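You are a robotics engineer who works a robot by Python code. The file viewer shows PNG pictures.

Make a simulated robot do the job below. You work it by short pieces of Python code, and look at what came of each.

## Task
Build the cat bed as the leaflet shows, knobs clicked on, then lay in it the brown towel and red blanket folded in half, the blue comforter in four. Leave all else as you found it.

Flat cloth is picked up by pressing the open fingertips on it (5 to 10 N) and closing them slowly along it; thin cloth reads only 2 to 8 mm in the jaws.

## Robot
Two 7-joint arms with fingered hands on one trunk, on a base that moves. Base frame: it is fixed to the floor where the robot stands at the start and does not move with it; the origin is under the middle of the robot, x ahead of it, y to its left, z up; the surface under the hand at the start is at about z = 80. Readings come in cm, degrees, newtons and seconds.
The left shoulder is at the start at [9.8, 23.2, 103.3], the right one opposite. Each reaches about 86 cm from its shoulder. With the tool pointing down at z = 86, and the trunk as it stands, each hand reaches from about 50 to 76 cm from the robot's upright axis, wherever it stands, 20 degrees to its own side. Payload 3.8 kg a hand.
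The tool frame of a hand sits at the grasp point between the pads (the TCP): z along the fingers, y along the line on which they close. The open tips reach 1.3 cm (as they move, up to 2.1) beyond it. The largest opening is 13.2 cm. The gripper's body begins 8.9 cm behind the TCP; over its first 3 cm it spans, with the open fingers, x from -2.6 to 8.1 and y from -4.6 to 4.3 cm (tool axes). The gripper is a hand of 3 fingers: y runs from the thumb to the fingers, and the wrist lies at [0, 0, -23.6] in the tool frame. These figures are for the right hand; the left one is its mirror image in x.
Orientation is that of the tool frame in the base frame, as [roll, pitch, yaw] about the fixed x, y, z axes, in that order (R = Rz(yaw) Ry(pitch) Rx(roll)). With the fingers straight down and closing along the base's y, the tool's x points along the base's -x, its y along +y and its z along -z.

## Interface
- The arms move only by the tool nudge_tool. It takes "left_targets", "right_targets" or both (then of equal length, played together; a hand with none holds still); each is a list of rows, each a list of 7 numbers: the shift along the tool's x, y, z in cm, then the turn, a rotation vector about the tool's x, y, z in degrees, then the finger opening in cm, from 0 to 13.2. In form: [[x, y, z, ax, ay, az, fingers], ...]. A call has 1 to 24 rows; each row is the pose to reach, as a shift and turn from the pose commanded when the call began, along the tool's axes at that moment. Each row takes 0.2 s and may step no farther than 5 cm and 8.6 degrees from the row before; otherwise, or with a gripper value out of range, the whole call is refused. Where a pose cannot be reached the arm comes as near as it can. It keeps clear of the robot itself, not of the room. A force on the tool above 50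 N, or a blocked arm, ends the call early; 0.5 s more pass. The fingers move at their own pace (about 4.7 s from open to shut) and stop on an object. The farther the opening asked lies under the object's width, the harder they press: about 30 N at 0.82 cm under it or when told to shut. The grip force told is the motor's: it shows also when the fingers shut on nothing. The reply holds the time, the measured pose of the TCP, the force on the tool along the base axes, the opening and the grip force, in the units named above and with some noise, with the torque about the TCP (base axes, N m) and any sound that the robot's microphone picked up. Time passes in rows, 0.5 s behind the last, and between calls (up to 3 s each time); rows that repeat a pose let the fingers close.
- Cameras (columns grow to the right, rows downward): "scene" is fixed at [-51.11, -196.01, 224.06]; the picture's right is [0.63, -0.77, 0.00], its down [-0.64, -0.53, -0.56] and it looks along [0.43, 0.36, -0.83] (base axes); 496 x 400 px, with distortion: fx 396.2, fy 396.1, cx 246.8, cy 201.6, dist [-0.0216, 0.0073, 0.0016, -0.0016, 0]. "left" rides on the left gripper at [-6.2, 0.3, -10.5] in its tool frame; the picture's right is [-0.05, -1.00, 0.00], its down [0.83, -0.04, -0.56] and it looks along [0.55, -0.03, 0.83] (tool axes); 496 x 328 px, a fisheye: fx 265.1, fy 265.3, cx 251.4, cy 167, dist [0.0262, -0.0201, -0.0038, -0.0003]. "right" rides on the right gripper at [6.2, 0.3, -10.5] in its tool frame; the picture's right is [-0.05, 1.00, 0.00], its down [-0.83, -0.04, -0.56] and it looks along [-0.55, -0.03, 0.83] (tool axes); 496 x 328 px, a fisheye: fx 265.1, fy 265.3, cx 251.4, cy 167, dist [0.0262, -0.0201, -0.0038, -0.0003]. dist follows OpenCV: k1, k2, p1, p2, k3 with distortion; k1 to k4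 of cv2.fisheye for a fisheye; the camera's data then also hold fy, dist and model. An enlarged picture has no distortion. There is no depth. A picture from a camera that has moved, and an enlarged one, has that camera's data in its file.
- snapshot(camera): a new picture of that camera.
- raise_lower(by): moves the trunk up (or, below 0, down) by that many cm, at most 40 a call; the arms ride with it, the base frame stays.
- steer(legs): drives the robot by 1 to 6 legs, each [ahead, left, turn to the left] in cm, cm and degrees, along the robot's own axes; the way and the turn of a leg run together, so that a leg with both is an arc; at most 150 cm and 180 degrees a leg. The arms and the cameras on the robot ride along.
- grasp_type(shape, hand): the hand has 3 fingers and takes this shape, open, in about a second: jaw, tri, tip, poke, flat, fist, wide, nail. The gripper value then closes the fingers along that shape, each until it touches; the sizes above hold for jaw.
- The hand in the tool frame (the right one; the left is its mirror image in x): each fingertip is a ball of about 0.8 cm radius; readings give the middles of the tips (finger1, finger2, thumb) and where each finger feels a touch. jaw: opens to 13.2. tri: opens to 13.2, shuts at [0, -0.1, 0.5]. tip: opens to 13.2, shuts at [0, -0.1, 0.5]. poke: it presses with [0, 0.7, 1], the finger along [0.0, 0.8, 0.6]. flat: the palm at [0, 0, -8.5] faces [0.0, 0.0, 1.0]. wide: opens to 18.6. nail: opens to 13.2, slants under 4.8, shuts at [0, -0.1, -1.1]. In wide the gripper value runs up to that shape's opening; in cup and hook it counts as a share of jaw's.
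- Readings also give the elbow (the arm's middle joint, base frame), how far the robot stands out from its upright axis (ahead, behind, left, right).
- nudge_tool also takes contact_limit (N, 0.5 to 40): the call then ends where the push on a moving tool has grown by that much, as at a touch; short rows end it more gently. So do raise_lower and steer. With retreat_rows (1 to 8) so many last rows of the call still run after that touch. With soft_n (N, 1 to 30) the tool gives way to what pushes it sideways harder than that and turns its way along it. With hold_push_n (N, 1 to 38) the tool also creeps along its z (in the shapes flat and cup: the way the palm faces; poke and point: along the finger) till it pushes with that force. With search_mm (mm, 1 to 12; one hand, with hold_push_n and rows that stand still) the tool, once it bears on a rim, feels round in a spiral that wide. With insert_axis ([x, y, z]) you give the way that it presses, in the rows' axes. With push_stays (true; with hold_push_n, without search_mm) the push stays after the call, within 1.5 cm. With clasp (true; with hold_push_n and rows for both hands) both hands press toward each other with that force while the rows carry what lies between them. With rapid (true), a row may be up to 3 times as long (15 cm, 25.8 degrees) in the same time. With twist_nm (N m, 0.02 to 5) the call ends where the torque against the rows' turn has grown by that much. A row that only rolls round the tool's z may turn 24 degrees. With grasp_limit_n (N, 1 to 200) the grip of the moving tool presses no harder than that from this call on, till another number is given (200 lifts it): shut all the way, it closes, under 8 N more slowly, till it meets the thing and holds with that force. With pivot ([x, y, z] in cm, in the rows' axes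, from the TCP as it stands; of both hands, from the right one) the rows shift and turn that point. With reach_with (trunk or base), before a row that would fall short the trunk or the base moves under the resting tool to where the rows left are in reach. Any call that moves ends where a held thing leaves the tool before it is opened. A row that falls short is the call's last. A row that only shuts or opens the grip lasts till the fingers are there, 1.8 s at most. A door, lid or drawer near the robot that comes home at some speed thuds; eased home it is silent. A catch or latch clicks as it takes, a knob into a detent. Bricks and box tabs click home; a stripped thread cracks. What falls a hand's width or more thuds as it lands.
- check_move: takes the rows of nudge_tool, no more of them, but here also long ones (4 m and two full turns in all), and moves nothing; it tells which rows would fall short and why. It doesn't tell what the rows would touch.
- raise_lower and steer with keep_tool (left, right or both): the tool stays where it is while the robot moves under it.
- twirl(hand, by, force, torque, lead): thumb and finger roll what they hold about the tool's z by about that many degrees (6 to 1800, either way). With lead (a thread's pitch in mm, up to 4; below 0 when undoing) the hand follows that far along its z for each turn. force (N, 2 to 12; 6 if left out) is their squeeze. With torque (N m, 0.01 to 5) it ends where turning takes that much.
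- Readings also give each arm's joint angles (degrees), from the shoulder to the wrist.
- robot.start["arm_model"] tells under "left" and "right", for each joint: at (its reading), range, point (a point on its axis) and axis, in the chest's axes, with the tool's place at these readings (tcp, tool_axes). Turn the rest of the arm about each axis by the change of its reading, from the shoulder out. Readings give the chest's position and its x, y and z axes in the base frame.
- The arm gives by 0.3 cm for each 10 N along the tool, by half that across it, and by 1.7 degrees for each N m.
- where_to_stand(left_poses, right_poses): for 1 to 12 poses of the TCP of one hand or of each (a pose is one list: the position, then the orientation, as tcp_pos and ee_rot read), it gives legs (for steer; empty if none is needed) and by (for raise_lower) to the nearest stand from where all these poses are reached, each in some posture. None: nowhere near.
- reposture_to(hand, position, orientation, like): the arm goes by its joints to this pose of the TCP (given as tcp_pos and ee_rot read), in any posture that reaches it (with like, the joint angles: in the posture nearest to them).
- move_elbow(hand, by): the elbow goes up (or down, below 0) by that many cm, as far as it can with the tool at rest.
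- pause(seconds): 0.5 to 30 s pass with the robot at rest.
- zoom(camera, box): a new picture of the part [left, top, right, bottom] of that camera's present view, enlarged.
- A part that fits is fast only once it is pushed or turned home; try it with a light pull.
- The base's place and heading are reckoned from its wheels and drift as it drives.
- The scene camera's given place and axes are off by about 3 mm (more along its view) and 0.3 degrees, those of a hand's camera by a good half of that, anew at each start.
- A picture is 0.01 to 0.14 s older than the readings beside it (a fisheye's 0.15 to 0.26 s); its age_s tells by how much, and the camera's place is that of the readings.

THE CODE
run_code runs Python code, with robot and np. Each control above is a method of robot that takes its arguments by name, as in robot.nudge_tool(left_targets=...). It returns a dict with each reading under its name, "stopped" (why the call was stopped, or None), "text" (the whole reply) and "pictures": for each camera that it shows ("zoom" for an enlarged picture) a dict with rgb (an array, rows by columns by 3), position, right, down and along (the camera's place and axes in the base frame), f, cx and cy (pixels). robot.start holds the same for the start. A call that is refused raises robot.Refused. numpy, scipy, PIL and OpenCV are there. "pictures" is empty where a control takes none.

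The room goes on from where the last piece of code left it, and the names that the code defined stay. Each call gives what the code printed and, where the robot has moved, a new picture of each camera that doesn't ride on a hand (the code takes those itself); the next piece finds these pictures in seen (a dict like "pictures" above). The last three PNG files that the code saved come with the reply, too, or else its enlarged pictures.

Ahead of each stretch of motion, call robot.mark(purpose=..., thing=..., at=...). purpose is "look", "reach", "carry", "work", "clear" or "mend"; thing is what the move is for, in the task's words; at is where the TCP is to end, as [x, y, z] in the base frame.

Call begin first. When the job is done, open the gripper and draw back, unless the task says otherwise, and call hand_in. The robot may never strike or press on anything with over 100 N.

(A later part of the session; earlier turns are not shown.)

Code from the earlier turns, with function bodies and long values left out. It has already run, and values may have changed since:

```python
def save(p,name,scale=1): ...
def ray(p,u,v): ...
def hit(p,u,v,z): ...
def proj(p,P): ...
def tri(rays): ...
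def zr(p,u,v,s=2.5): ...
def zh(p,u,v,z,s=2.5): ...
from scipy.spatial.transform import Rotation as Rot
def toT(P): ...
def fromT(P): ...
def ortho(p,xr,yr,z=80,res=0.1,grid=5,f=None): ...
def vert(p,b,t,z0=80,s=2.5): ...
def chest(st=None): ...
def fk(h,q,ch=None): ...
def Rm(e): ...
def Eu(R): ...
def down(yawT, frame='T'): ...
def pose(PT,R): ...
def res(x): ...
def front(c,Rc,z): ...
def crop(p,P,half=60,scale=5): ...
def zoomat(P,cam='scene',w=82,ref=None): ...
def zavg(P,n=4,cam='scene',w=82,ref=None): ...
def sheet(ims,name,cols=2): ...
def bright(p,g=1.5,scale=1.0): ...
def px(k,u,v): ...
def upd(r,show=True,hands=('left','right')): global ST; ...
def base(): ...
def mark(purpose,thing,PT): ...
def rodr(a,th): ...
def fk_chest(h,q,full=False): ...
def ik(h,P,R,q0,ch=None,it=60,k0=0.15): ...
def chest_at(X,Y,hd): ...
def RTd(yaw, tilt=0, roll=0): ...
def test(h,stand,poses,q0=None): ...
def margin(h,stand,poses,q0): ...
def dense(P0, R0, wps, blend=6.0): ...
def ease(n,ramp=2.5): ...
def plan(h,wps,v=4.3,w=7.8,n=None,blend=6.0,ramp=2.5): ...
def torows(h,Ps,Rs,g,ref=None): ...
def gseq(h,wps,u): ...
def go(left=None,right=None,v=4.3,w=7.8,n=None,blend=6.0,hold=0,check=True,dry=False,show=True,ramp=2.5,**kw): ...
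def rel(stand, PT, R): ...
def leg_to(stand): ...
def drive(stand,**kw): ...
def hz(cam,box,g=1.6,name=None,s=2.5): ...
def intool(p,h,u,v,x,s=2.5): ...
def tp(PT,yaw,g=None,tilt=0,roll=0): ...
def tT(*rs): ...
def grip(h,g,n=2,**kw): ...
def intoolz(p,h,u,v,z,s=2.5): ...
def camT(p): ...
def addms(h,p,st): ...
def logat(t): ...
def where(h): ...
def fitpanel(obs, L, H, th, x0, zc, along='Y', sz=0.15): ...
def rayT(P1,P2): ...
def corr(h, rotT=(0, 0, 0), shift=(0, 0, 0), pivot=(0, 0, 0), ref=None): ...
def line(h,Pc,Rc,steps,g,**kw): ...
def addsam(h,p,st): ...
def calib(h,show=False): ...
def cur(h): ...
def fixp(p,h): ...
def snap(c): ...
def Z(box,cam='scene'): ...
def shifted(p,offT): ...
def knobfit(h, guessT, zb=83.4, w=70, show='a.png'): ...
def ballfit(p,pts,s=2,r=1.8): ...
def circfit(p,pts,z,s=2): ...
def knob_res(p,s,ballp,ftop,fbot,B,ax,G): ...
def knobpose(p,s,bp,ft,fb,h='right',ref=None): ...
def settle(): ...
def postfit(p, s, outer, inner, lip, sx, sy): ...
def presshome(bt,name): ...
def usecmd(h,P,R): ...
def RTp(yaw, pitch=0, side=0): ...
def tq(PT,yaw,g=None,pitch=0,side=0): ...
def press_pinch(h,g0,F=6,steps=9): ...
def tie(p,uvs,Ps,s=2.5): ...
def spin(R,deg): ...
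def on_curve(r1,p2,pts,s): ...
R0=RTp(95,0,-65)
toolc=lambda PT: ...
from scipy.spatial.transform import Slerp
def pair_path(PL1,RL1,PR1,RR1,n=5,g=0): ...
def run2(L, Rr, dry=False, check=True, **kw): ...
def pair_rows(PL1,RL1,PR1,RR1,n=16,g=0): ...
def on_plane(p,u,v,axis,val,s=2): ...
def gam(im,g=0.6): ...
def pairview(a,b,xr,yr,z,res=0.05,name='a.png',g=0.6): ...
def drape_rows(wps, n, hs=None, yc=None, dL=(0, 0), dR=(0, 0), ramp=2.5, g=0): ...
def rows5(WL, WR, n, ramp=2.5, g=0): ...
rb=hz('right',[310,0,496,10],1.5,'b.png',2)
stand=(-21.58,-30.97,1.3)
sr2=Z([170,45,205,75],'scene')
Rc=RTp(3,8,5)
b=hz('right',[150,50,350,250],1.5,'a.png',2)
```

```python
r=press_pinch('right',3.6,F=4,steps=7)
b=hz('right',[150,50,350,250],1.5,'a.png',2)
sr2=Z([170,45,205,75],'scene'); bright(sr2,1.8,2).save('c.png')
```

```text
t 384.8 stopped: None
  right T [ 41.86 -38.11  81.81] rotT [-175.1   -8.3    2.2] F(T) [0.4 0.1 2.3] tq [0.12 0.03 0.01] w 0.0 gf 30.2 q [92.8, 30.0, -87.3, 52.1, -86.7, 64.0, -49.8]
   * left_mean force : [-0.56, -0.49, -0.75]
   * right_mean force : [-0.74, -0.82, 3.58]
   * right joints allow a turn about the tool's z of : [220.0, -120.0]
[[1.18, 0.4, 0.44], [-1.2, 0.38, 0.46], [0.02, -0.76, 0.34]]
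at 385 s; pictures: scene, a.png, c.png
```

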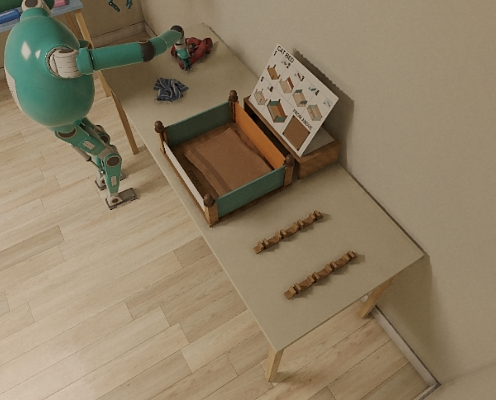

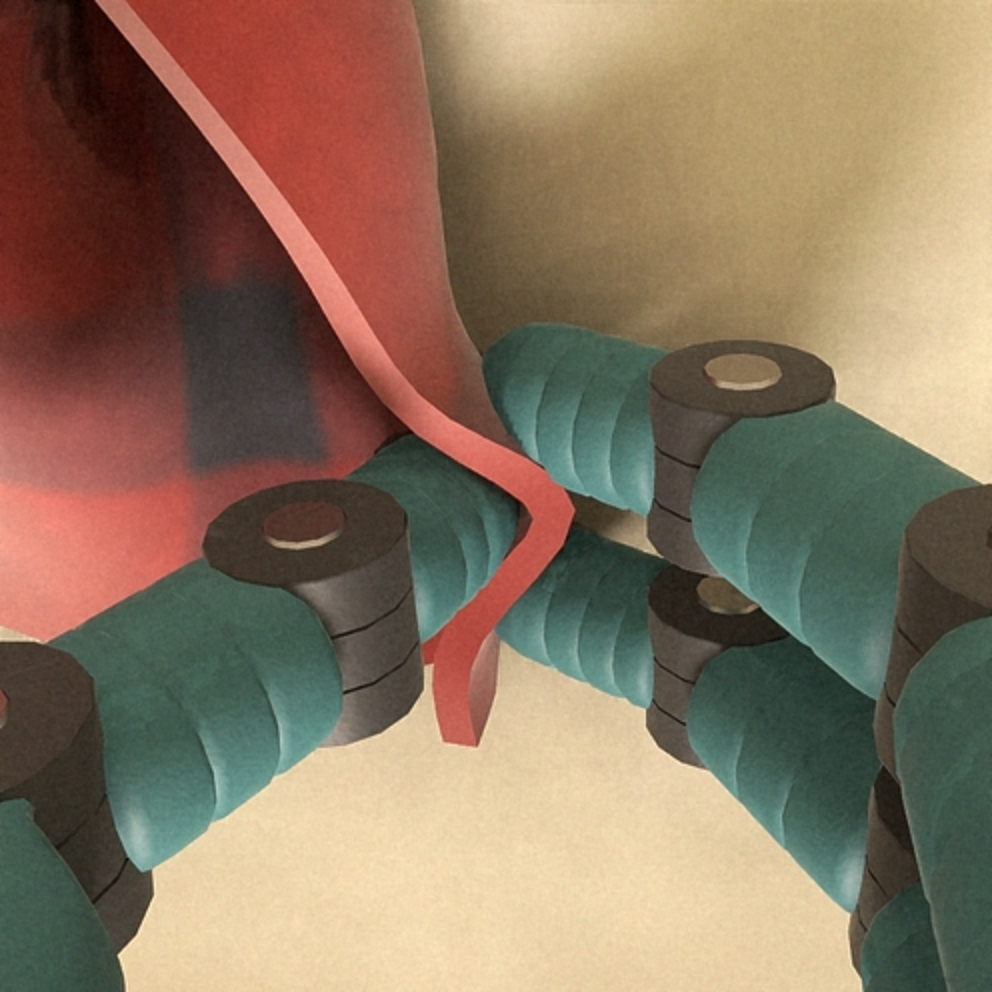

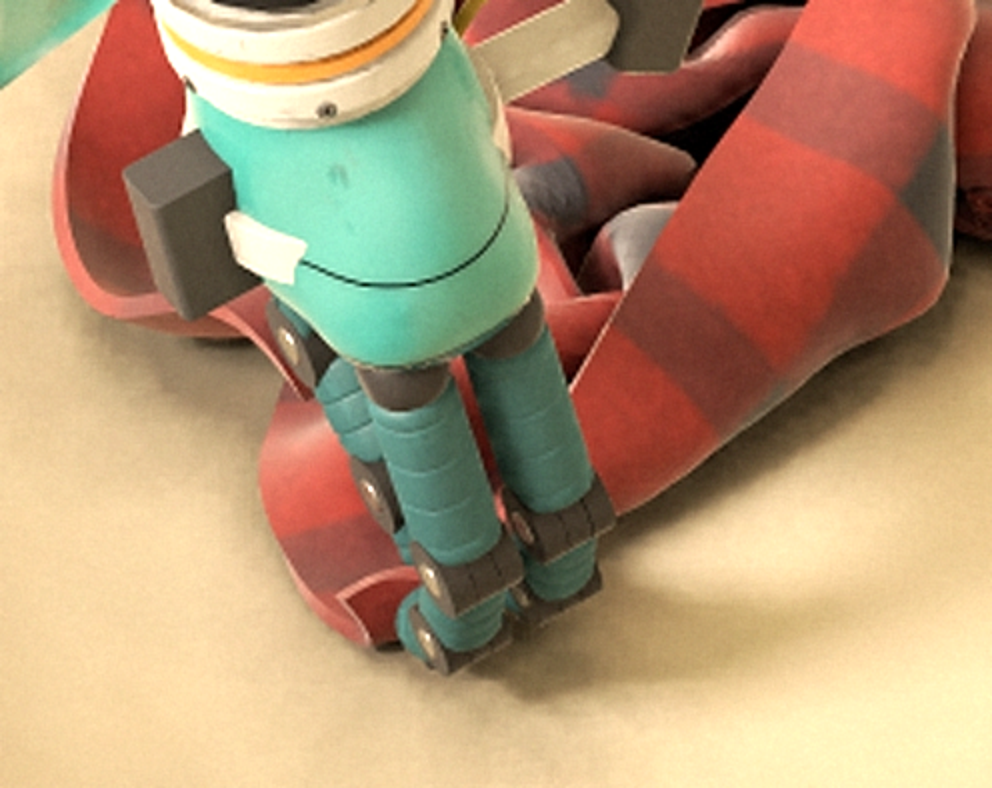

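```python
mark('carry','red blanket (lift by a corner)',[31,-33,153])
WRt=[tq([42,-37.5,90],8,0,10),tq([43,-34,115],45,0,30),tq([40,-32,140],80,0,55),tq([31,-33,153],90,0,70)]
WLt=[(fromT([22,-9,118]),Slerp([0,1],Rot.from_matrix([cur('left')[1],spin(R0,15)]))(0.6).as_matrix(),3.6),(fromT([24,-6,122]),spin(R0,15),3.6)]
test('right',stand,[(str(i),toT(w[0]),w[1]) for i,w in enumerate(WRt)])
test('left',stand,[(str(i),toT(w[0]),w[1]) for i,w in enumerate(WLt)])
r=go(left=WLt,right=WRt,v=3.0,w=6)
pl=snap('left'); pr=snap('right'); bright(pl,1.3,2).save('a.png'); bright(pr,1.3,2).save('b.png')
s=Z([100,0,260,130],'scene'); bright(s,1.3,2).save('c.png')
```

```text
0          err 0.00 [102.  32. -88.  58. -88.  72. -49.] elbow [ 16. -57. 119.]
  1          err 0.00 [123.  39. -85.  69. -92.  79. -76.] elbow [ 13. -57. 132.]
  2          err 0.00 [ 142.   39.  -78.   65. -102.   85. -112.] elbow [  7. -55. 141.]
  3          err 0.00 [ 150.   44.  -68.   73. -112.   93. -121.] elbow [  3. -57. 144.]
  0          err 0.00 [  94.   91.  -54.  105.  -47.   76. -128.] elbow [ -5.  21. 126.]
  1          err 0.00 [  77.   99.  -46.   99.  -21.   63. -145.] elbow [ -9.  23. 125.]
t 391.5 stopped: None
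  left T [ 23.94  -6.   121.99] rotT [-169.3   64.6  116.7] F(T) [-2.3 -2.4 -2.6] tq [-0.22 -0.29  0.44] w 3.79 gf 0.0 q [79.3, 98.9, -50.1, 99.1, -20.3, 62.6, -146.1]
  right T [ 30.93 -33.1  152.94] rotT [110.1  -0.2  89.9] F(T) [ 0.1 -0.4 -1.2] tq [0.01 0.01 0.09] w 0.0 gf 30.3 q [155.8, 45.8, -80.5, 73.3, -103.6, 86.4, -118.5]
   * left joints allow a turn about the tool's z of : [30.0, -320.0]
   * right joints allow a turn about the tool's z of : [310.0, -50.0]
at 392 s; pictures: scene, a.png, b.png, c.png
```

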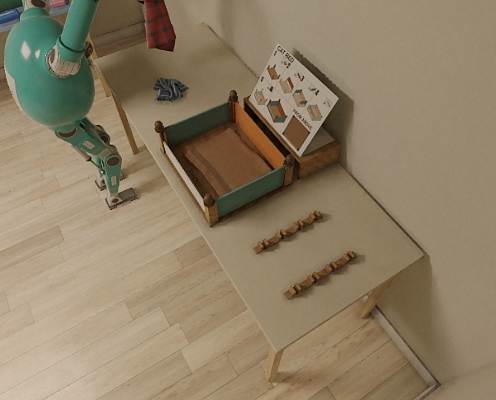

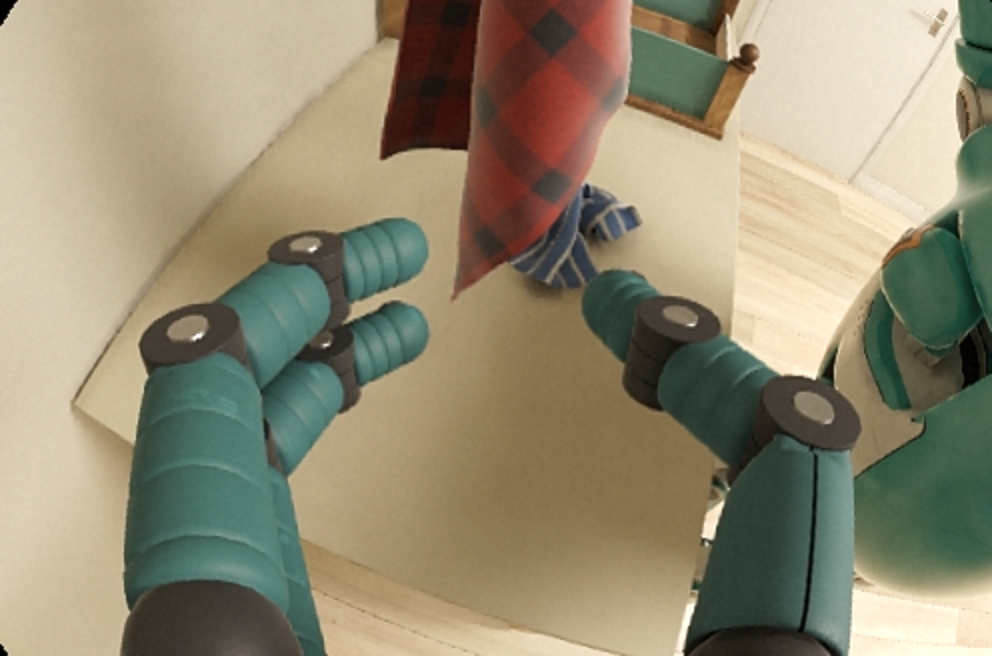

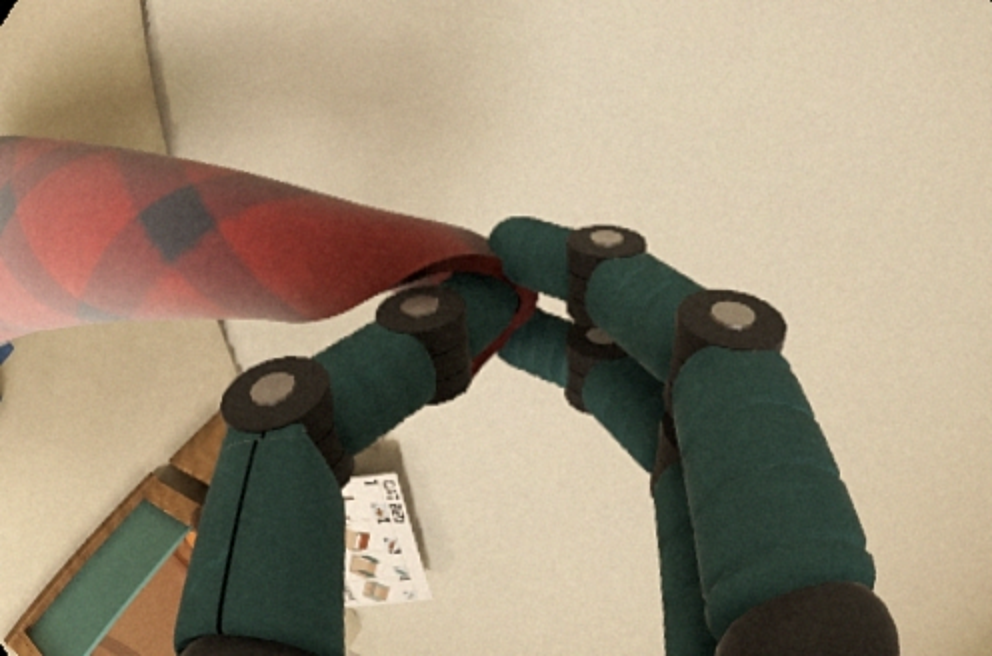

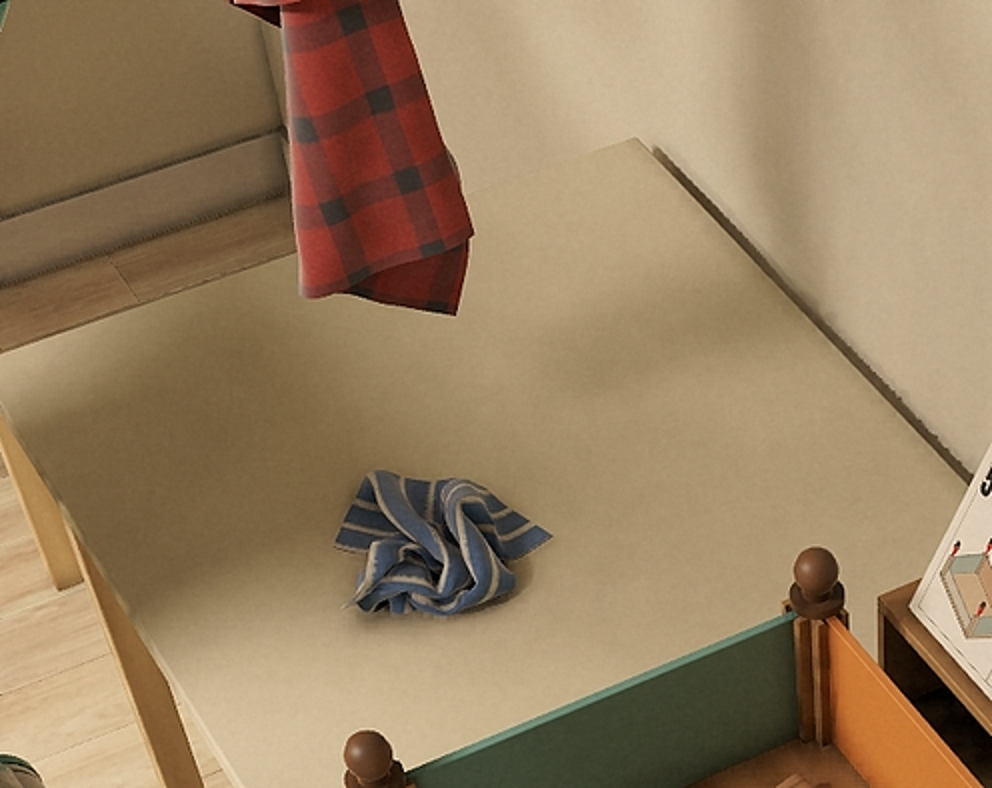

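```python
a=hz('left',[130,0,370,60],1.6,'a.png',2)
b=hz('right',[0,40,200,200],1.4,'b.png',2)
s=Z([125,0,195,60],'scene'); bright(s,1.6,2).save('c.png')
```

```text
at 397 s; pictures: a.png, b.png, c.png
```

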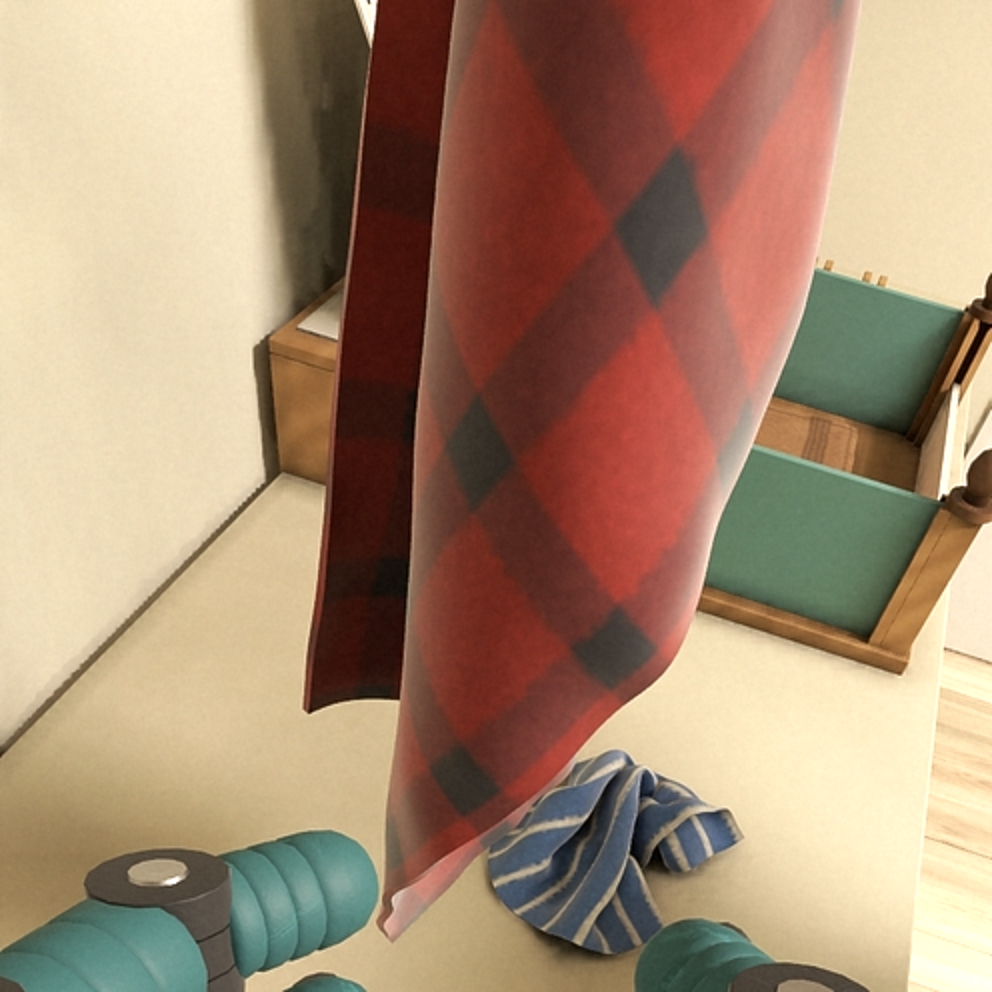

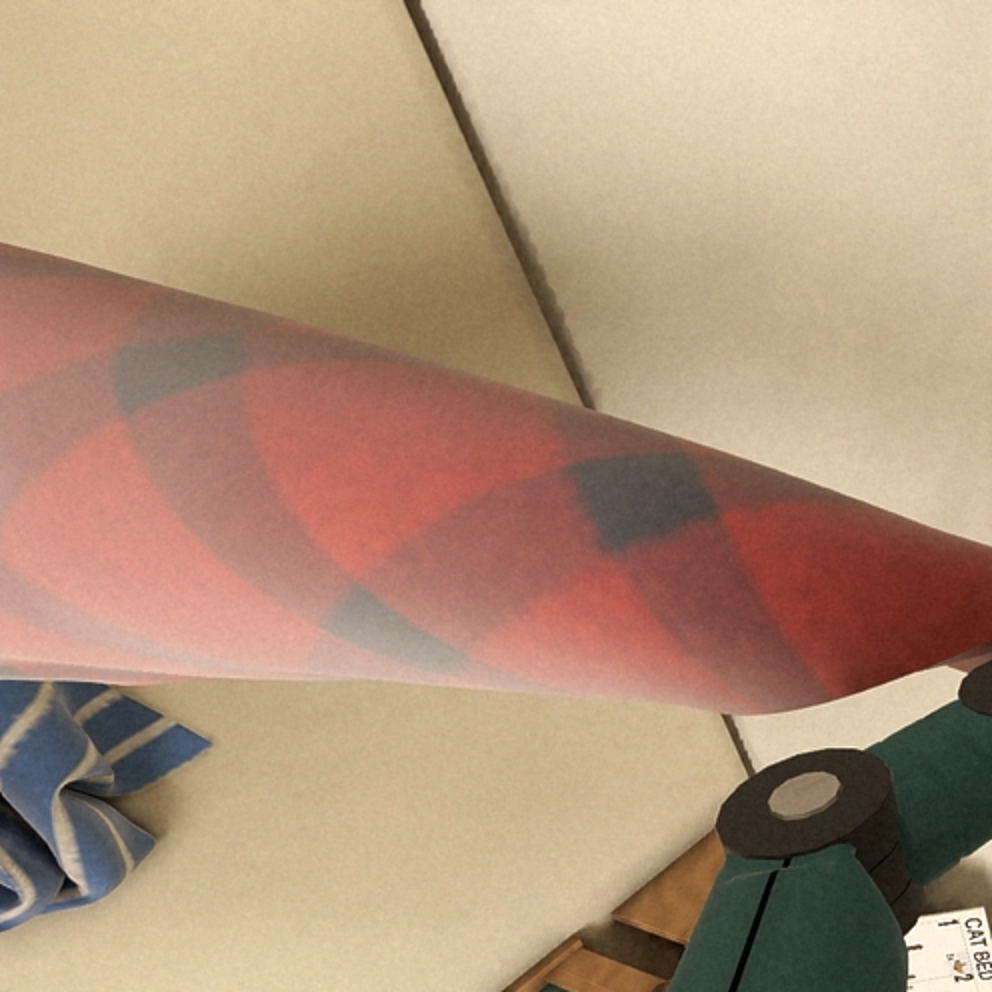

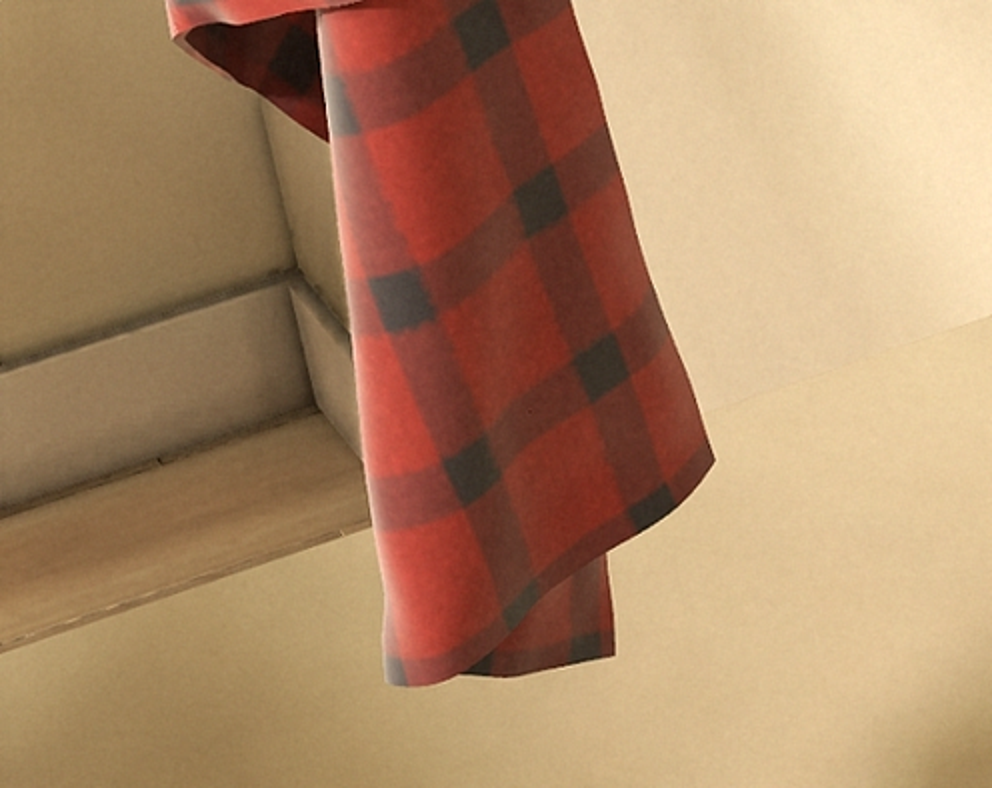

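```python
s_old=s
s=Z([110,0,200,6],'scene'); bright(s,1.6,2).save('a.png')
so=shifted(s_old,np.array([-1.0,-3.0,0.3]))
print('C3',tT(zr(a,307,712,2),zr(so,714,460,2)),'C4',tT(zr(a,392,938,2),zr(so,613,655,2)))
b=hz('right',[0,40,20,220],1.4,'b.png',2)
a2=hz('left',[150,0,400,4],1.6,'c.png',2)
```

```text
C3 (array([ 40.32, -32.86, 100.2 ]), [0.4, 0.4]) C4 (array([ 34.79, -28.74,  89.85]), [0.79, 0.79])
at 401 s; pictures: a.png, b.png, c.png
```

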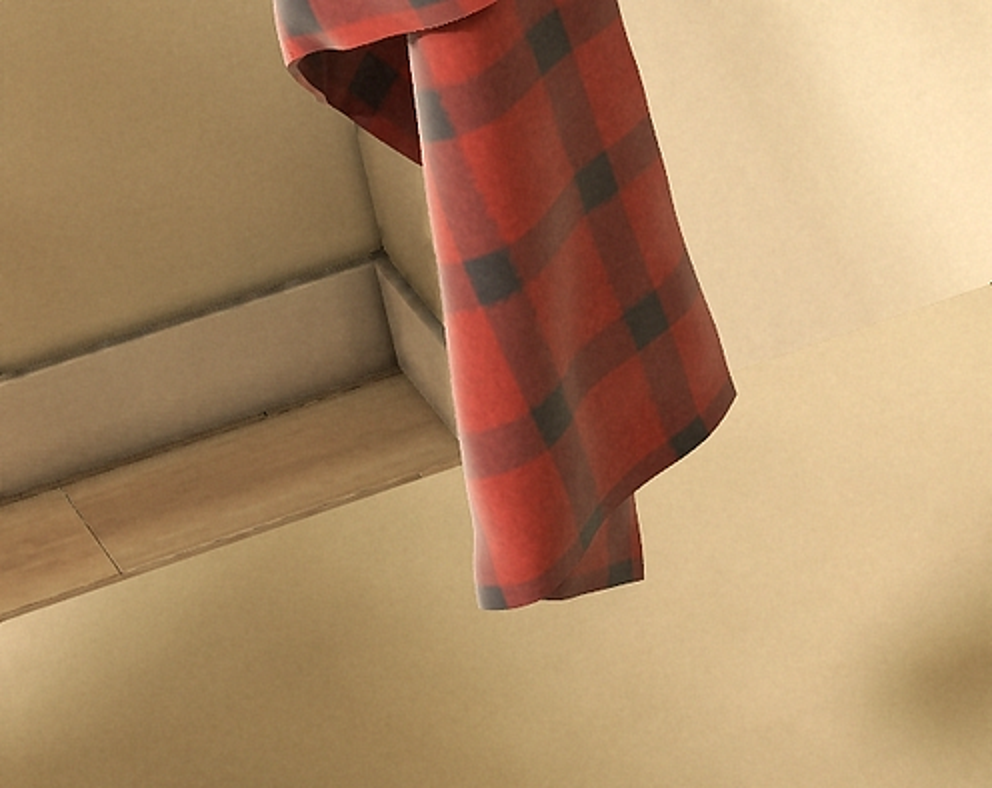

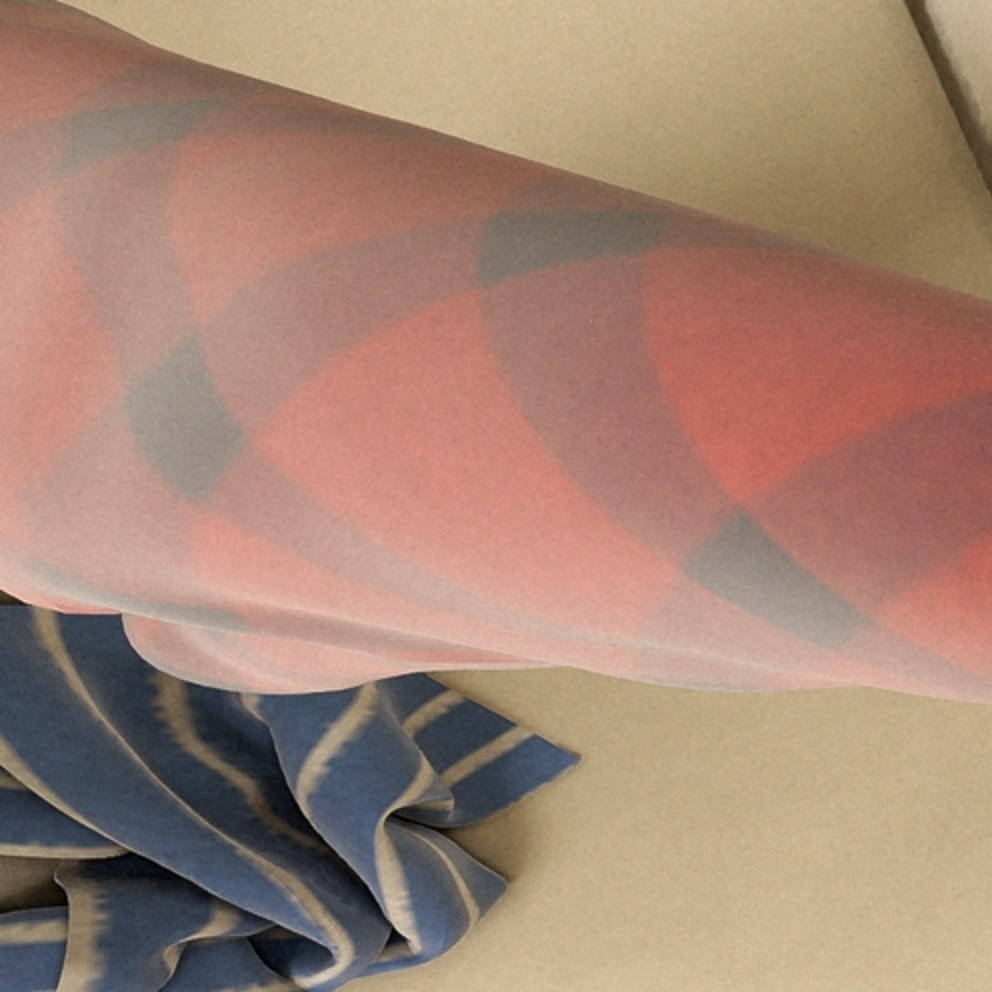

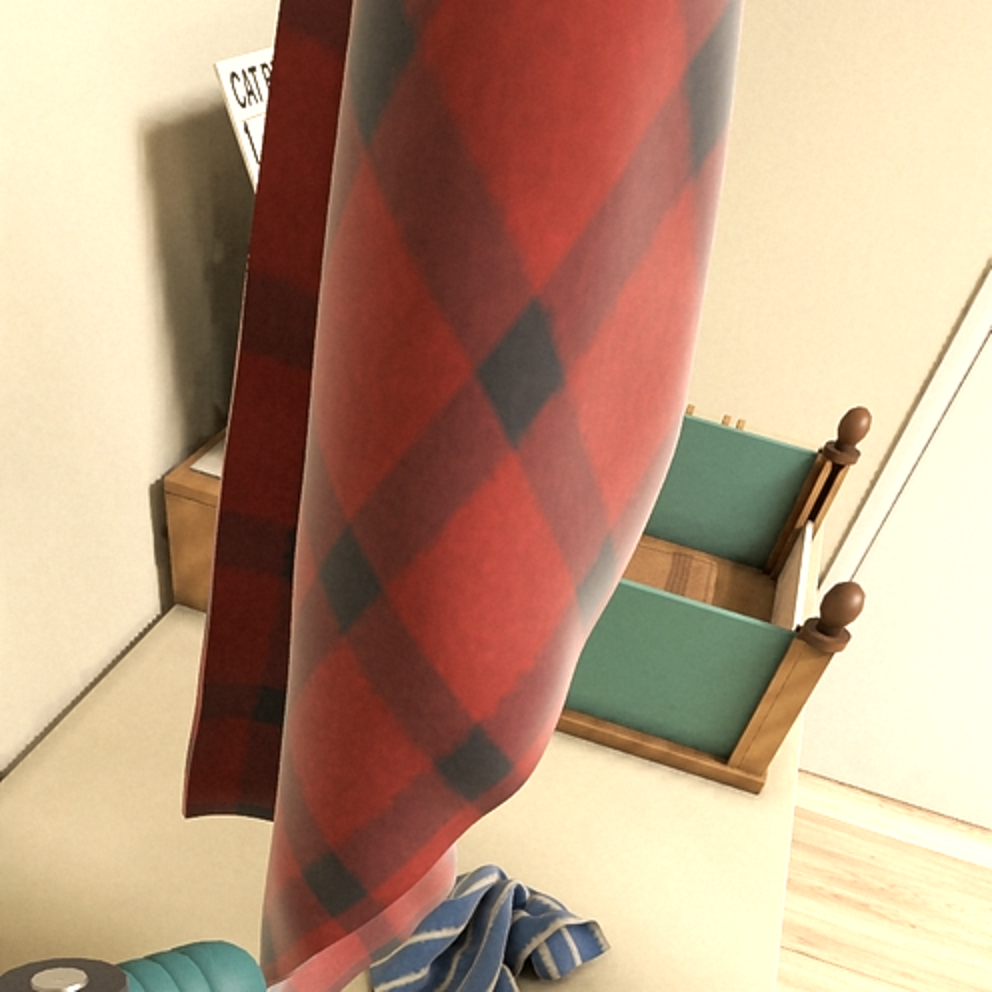

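```python
print(robot.start['arm_model']['right']['range'])
for p,X,z in ((50,31,149),(40,31,148),(32,33,147.5)):
    print('pitch',p)
    W=[tq([31,-33,151],60,0,(70+p)/2),tq([X,-33,z],20,0,p),tq([X,-33,z],-30,0,p),tq([X,-33,z],-75,0,p)]
    test('right',stand,[(str(i),toT(w[0]),w[1]) for i,w in enumerate(W)])
    c=go(right=W,v=3,w=7,dry=True)
```

```text
[[-66.0, 170.0], [-23.0, 147.0], [-147.0, 147.0], [2.0, 144.0], [-164.0, 164.0], [-115.0, 115.0], [-172.0, 172.0]]
pitch 50
  0          err 0.00 [ 152.   41.  -72.   64. -102.   95.  -95.] elbow [  3. -56. 145.]
  1          err 0.00 [153.  38. -75.  54. -94.  98. -60.] elbow [  2. -54. 145.]
  2          err 0.00 [154.  38. -76.  54. -93.  98. -10.] elbow [  2. -54. 145.]
  3          err 0.00 [154.  38. -76.  54. -92.  98.  35.] elbow [  2. -54. 145.]
CHECK rows 27 : every row is in reach
right fingertips at the last pose, as now bent (base frame): [[62.3, -46.9, 148.7], [62.7, -44.6, 148.2], [63.1, -45.6, 149.2]]
pitch 40
  0          err 0.00 [ 154.   38.  -73.   56.  -98.   97. -100.] elbow [  2. -54. 145.]
  1          err 0.00 [156.  30. -80.  35. -85. 103. -71.] elbow [  2. -49. 145.]
  2          err 0.00 [157.  30. -84.  35. -82. 102. -21.] elbow [  1. -49. 145.]
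  3          err 0.00 [157.  30. -85.  35. -80. 101.  24.] elbow [  1. -49. 146.]
CHECK rows 27 : every row is in reach
right fingertips at the last pose, as now bent (base frame): [[62.3, -46.9, 147.6], [62.6, -44.5, 147.2], [63.2, -45.7, 148.1]]
pitch 32
  0          err 0.00 [ 155.   35.  -75.   48.  -94.   98. -104.] elbow [  2. -52. 146.]
  1          err 1.77 [155.  24. -78.  19. -86. 106. -80.] elbow [  2. -46. 144.]
  2          err 1.77 [155.  24. -81.  19. -83. 106. -29.] elbow [  2. -46. 144.]
  3          err 1.72 [156.  23. -84.  16. -81. 106.  14.] elbow [  2. -45. 144.]
CHECK rows 27 : right hand would fall short: row 10, 11, 12, 13, 14, 15, 16, 17, 18, 19, 20, 21, 22, 23, 24 (row 10: the arm is stretched; short by 0.7 cm and 9.0 degrees; no clear posture reaches the last pose from here; it does with the base 20.0 cm ahead and 0.0 to the left; it does with the tool turned by [-3.0, -30.0, 4.0] degrees about the base axes; with reach_with the robot looks for a place from which the rows are in reach)
right fingertips at the last pose, as now bent (base frame): [[64.1, -47.5, 147.1], [64.4, -45.1, 146.7], [65.1, -46.3, 147.5]]
at 403 s; pictures: scene
```

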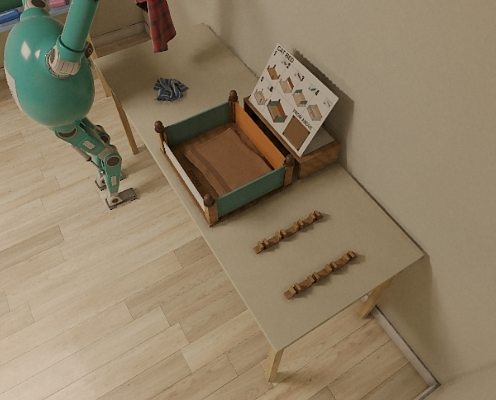

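```python
mark('work','red blanket (turn its second corner to the left hand)',[30,-33,148.5])
_,Rr=rows5(None,[(30.5,-33,150.5,55,55),(30,-33,148.7,44,10),(30,-33,148.5,43,-65)],28,ramp=5)
r=run2(None,Rr)
r=upd(robot.pause(seconds=2.0),False)
a=hz('left',[130,0,370,60],1.6,'a.png',2)
pr=snap('right'); bright(pr,1.3,2).save('b.png')
s=Z([115,0,205,70],'scene'); bright(s,1.6,2).save('c.png')
```

```text
right max step 0.3 cm 9.2 deg
Traceback (most recent call last):
  File "code153", line 3, in <module>
    r=run2(None,Rr)
  File "code118", line 10, in run2
    print(h,'max step %.1f cm %.1f deg'%(st,an)); assert st<4.9 and an<8.4
                                                         ^^^^^^^^^^^^^^^^^
AssertionError
at 403 s; pictures: none, as the robot has not moved
```

```python
_,Rr=rows5(None,[(30.5,-33,150.5,55,55),(30,-33,148.7,44,10),(30,-33,148.5,43,-65)],34,ramp=5)
r=run2(None,Rr)
a=hz('left',[130,0,370,60],1.6,'a.png',2)
pr=snap('right'); bright(pr,1.3,2).save('b.png')
s=Z([115,0,205,70],'scene'); bright(s,1.6,2).save('c.png')
```

```text
right max step 0.3 cm 7.5 deg
t 410.4 stopped: None
  right T [ 29.98 -33.1  148.44] rotT [-139.6  -17.   -71.5] F(T) [ 0.1 -0.3 -1. ] tq [-0.01  0.02  0.08] w 0.0 gf 30.2 q [154.2, 34.4, -75.8, 45.3, -89.0, 102.5, 20.1]
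   * right joints allow a turn about the tool's z of : [150.0, -190.0]
at 411 s; pictures: scene, a.png, b.png, c.png
```

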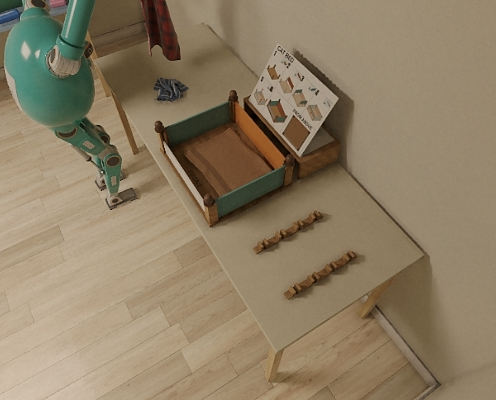

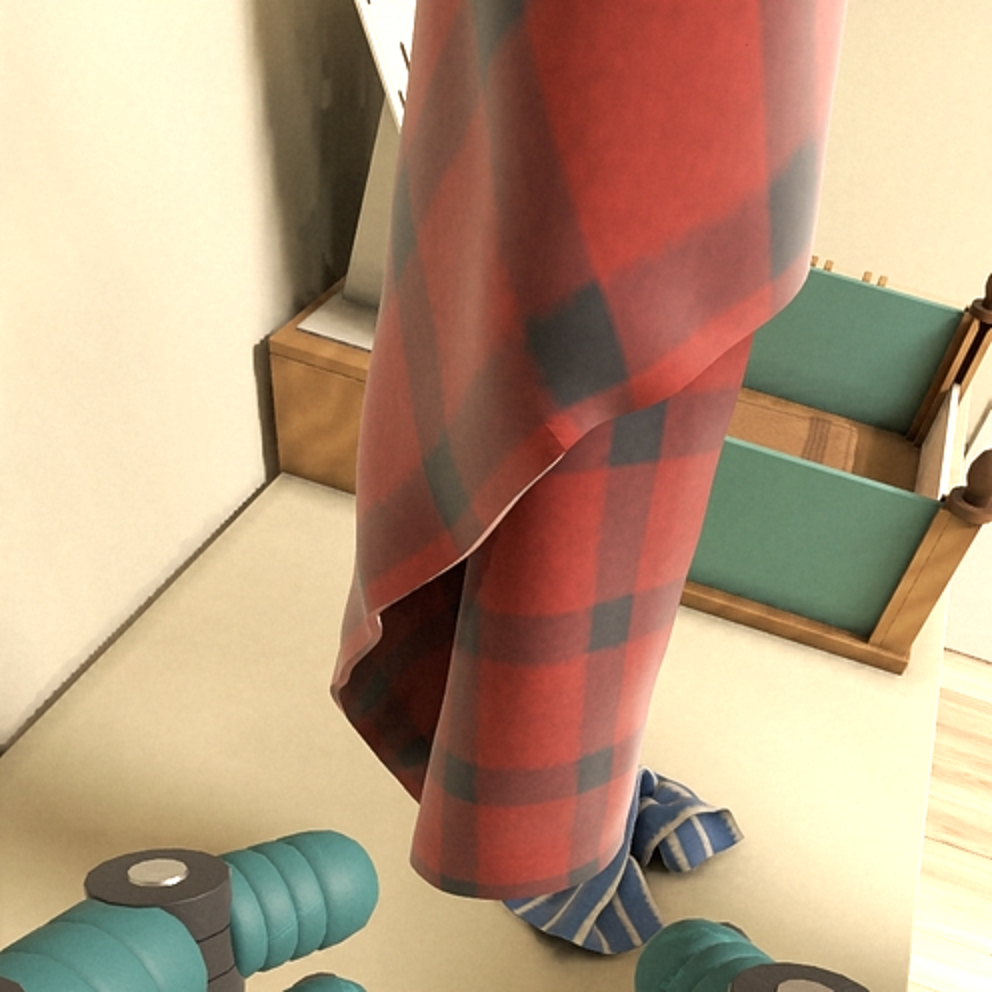

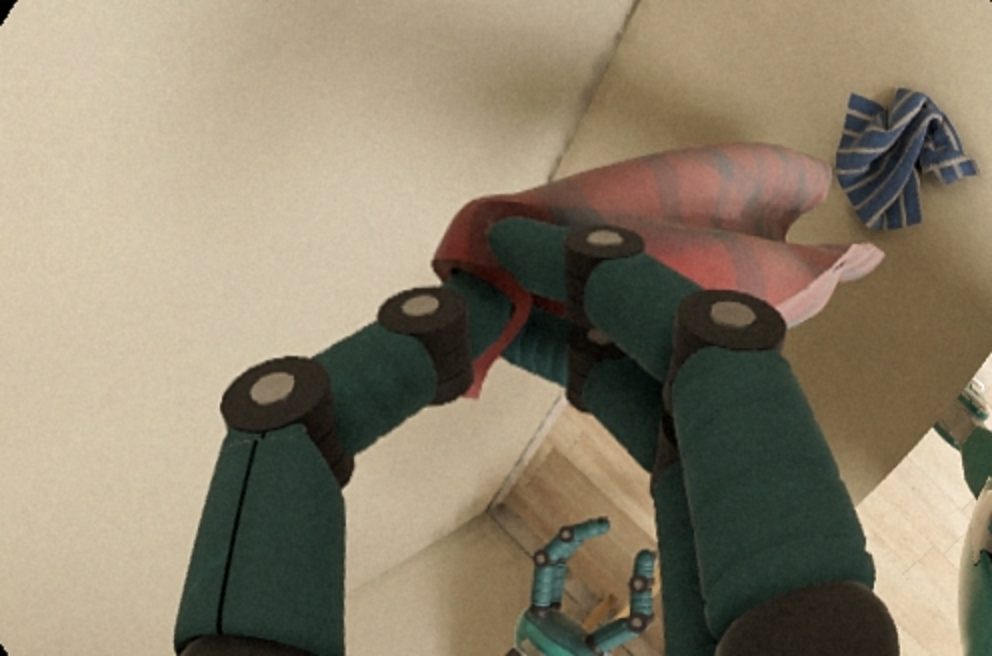

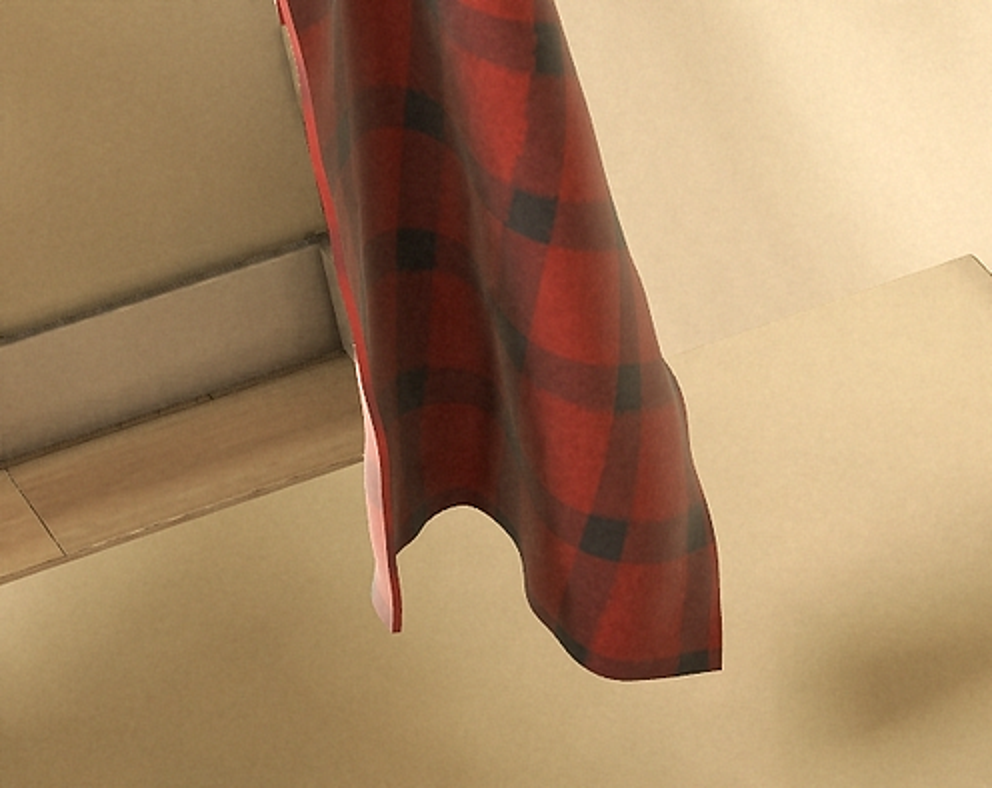

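```python
a=hz('left',[200,0,380,20],1.6,'a.png',2)
b=hz('right',[360,70,480,190],1.4,'b.png',2)
s=Z([115,0,175,50],'scene'); bright(s,1.6,2).save('c.png')
```

```text
at 416 s; pictures: a.png, b.png, c.png
```

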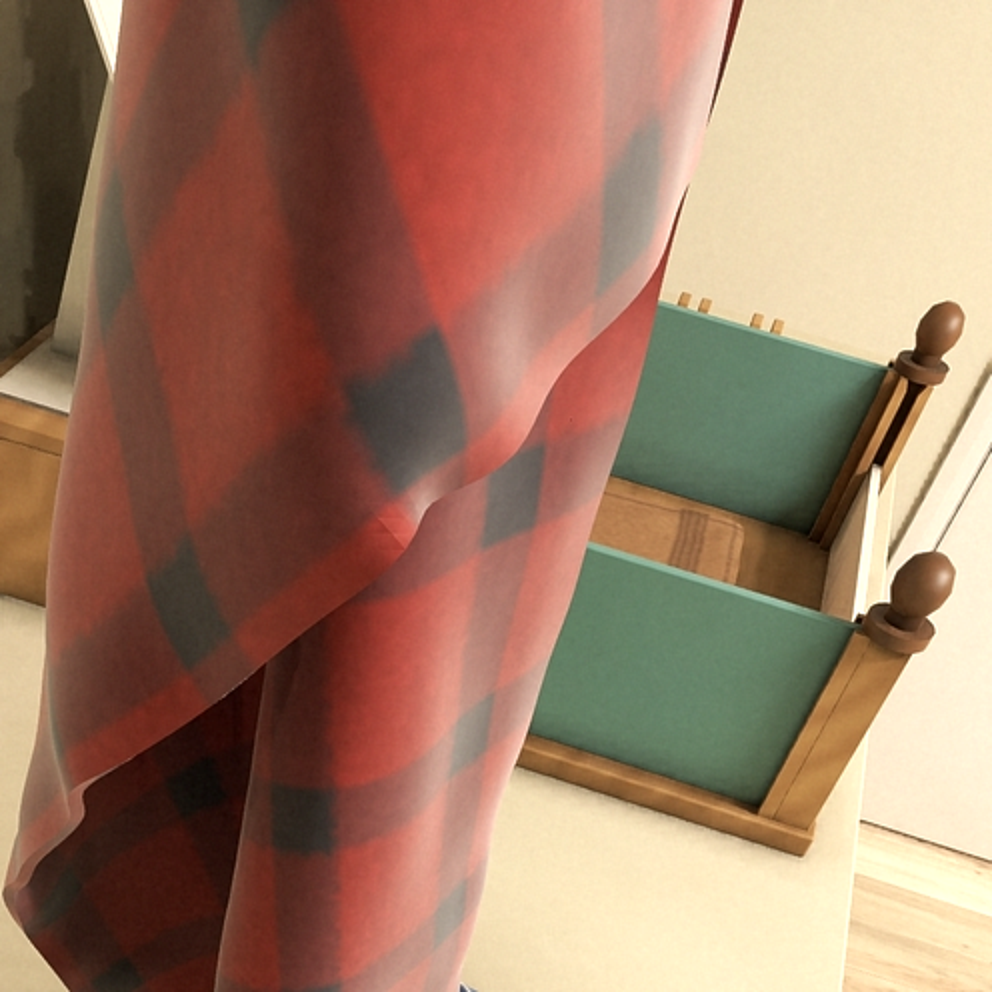

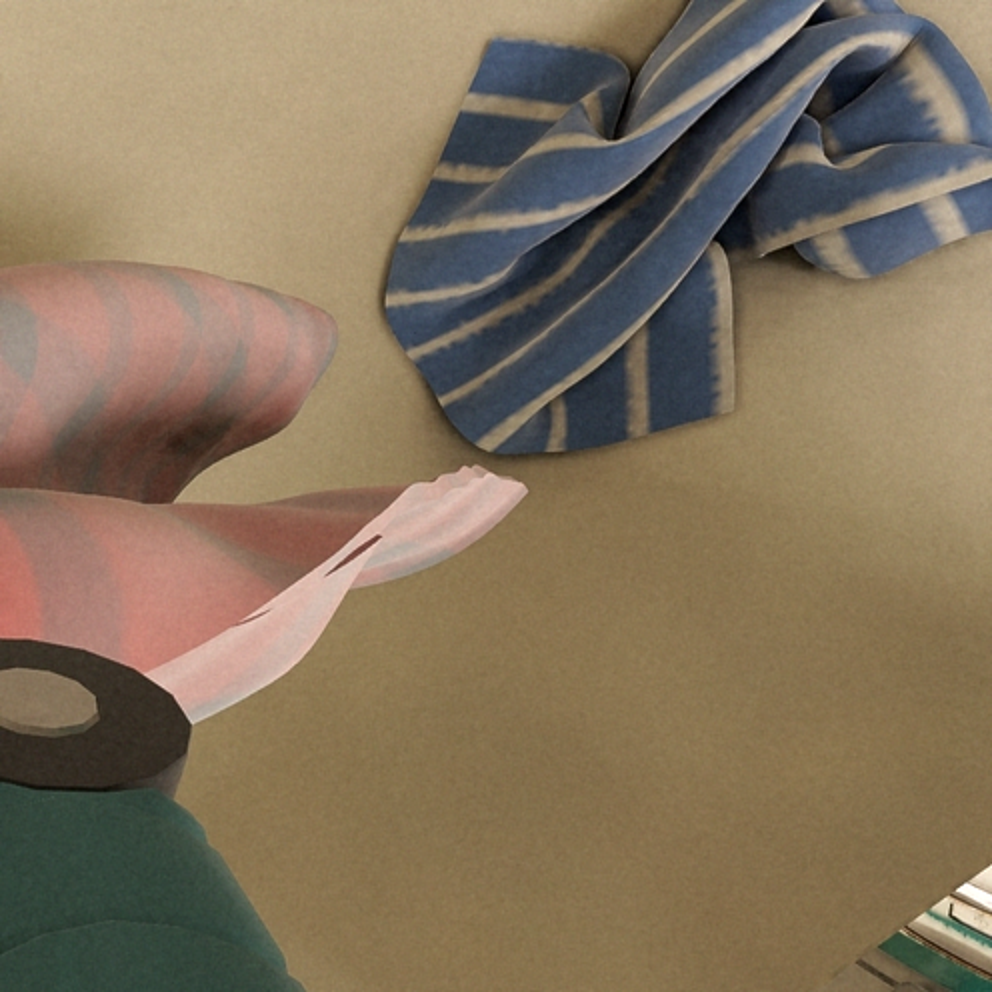

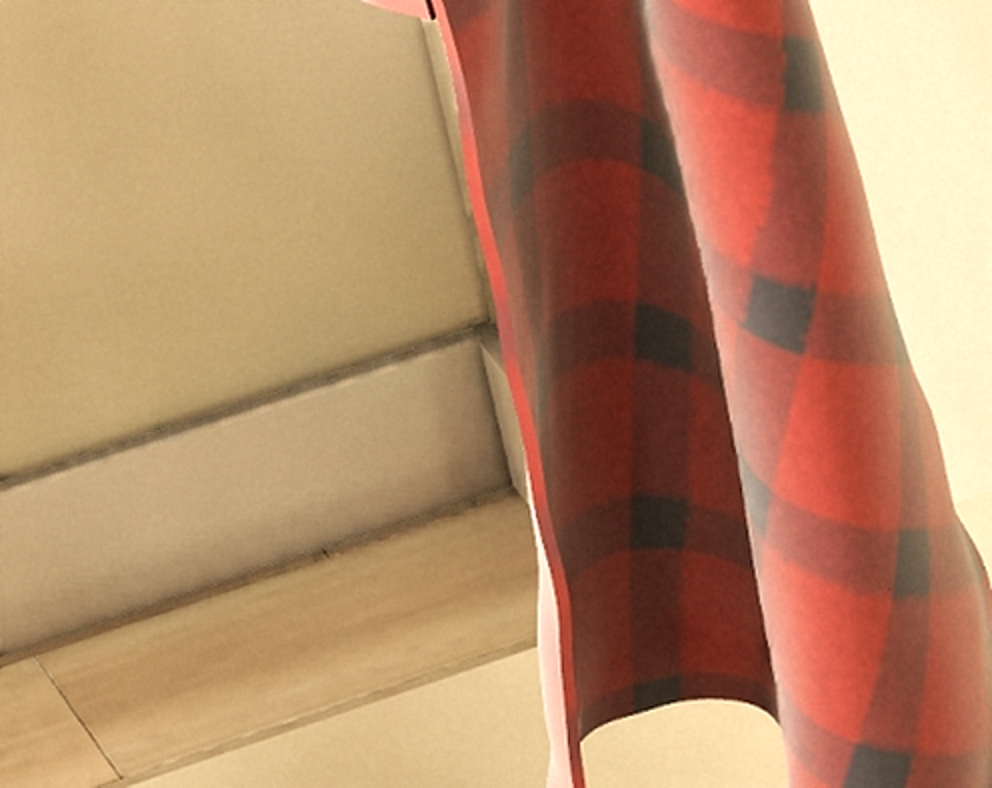

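```python
_,Rr=rows5(None,[(30,-33,148.5,43,-135)],17,ramp=5)
r=run2(None,Rr)
a=hz('left',[130,0,370,60],1.6,'a.png',2)
pr=snap('right'); bright(pr,1.3,2).save('b.png')
s=Z([115,0,205,70],'scene'); bright(s,1.6,2).save('c.png')
```

```text
right max step 0.0 cm 5.7 deg
t 422.2 stopped: None
  right T [ 29.98 -33.01 148.52] rotT [-146.4   28.7 -126. ] F(T) [ 0.  -0.1 -1. ] tq [-0.02  0.    0.06] w 0.0 gf 30.3 q [154.3, 34.2, -75.8, 44.6, -88.7, 102.5, 89.5]
   * right joints allow a turn about the tool's z of : [80.0, -260.0]
at 423 s; pictures: scene, a.png, b.png, c.png
```

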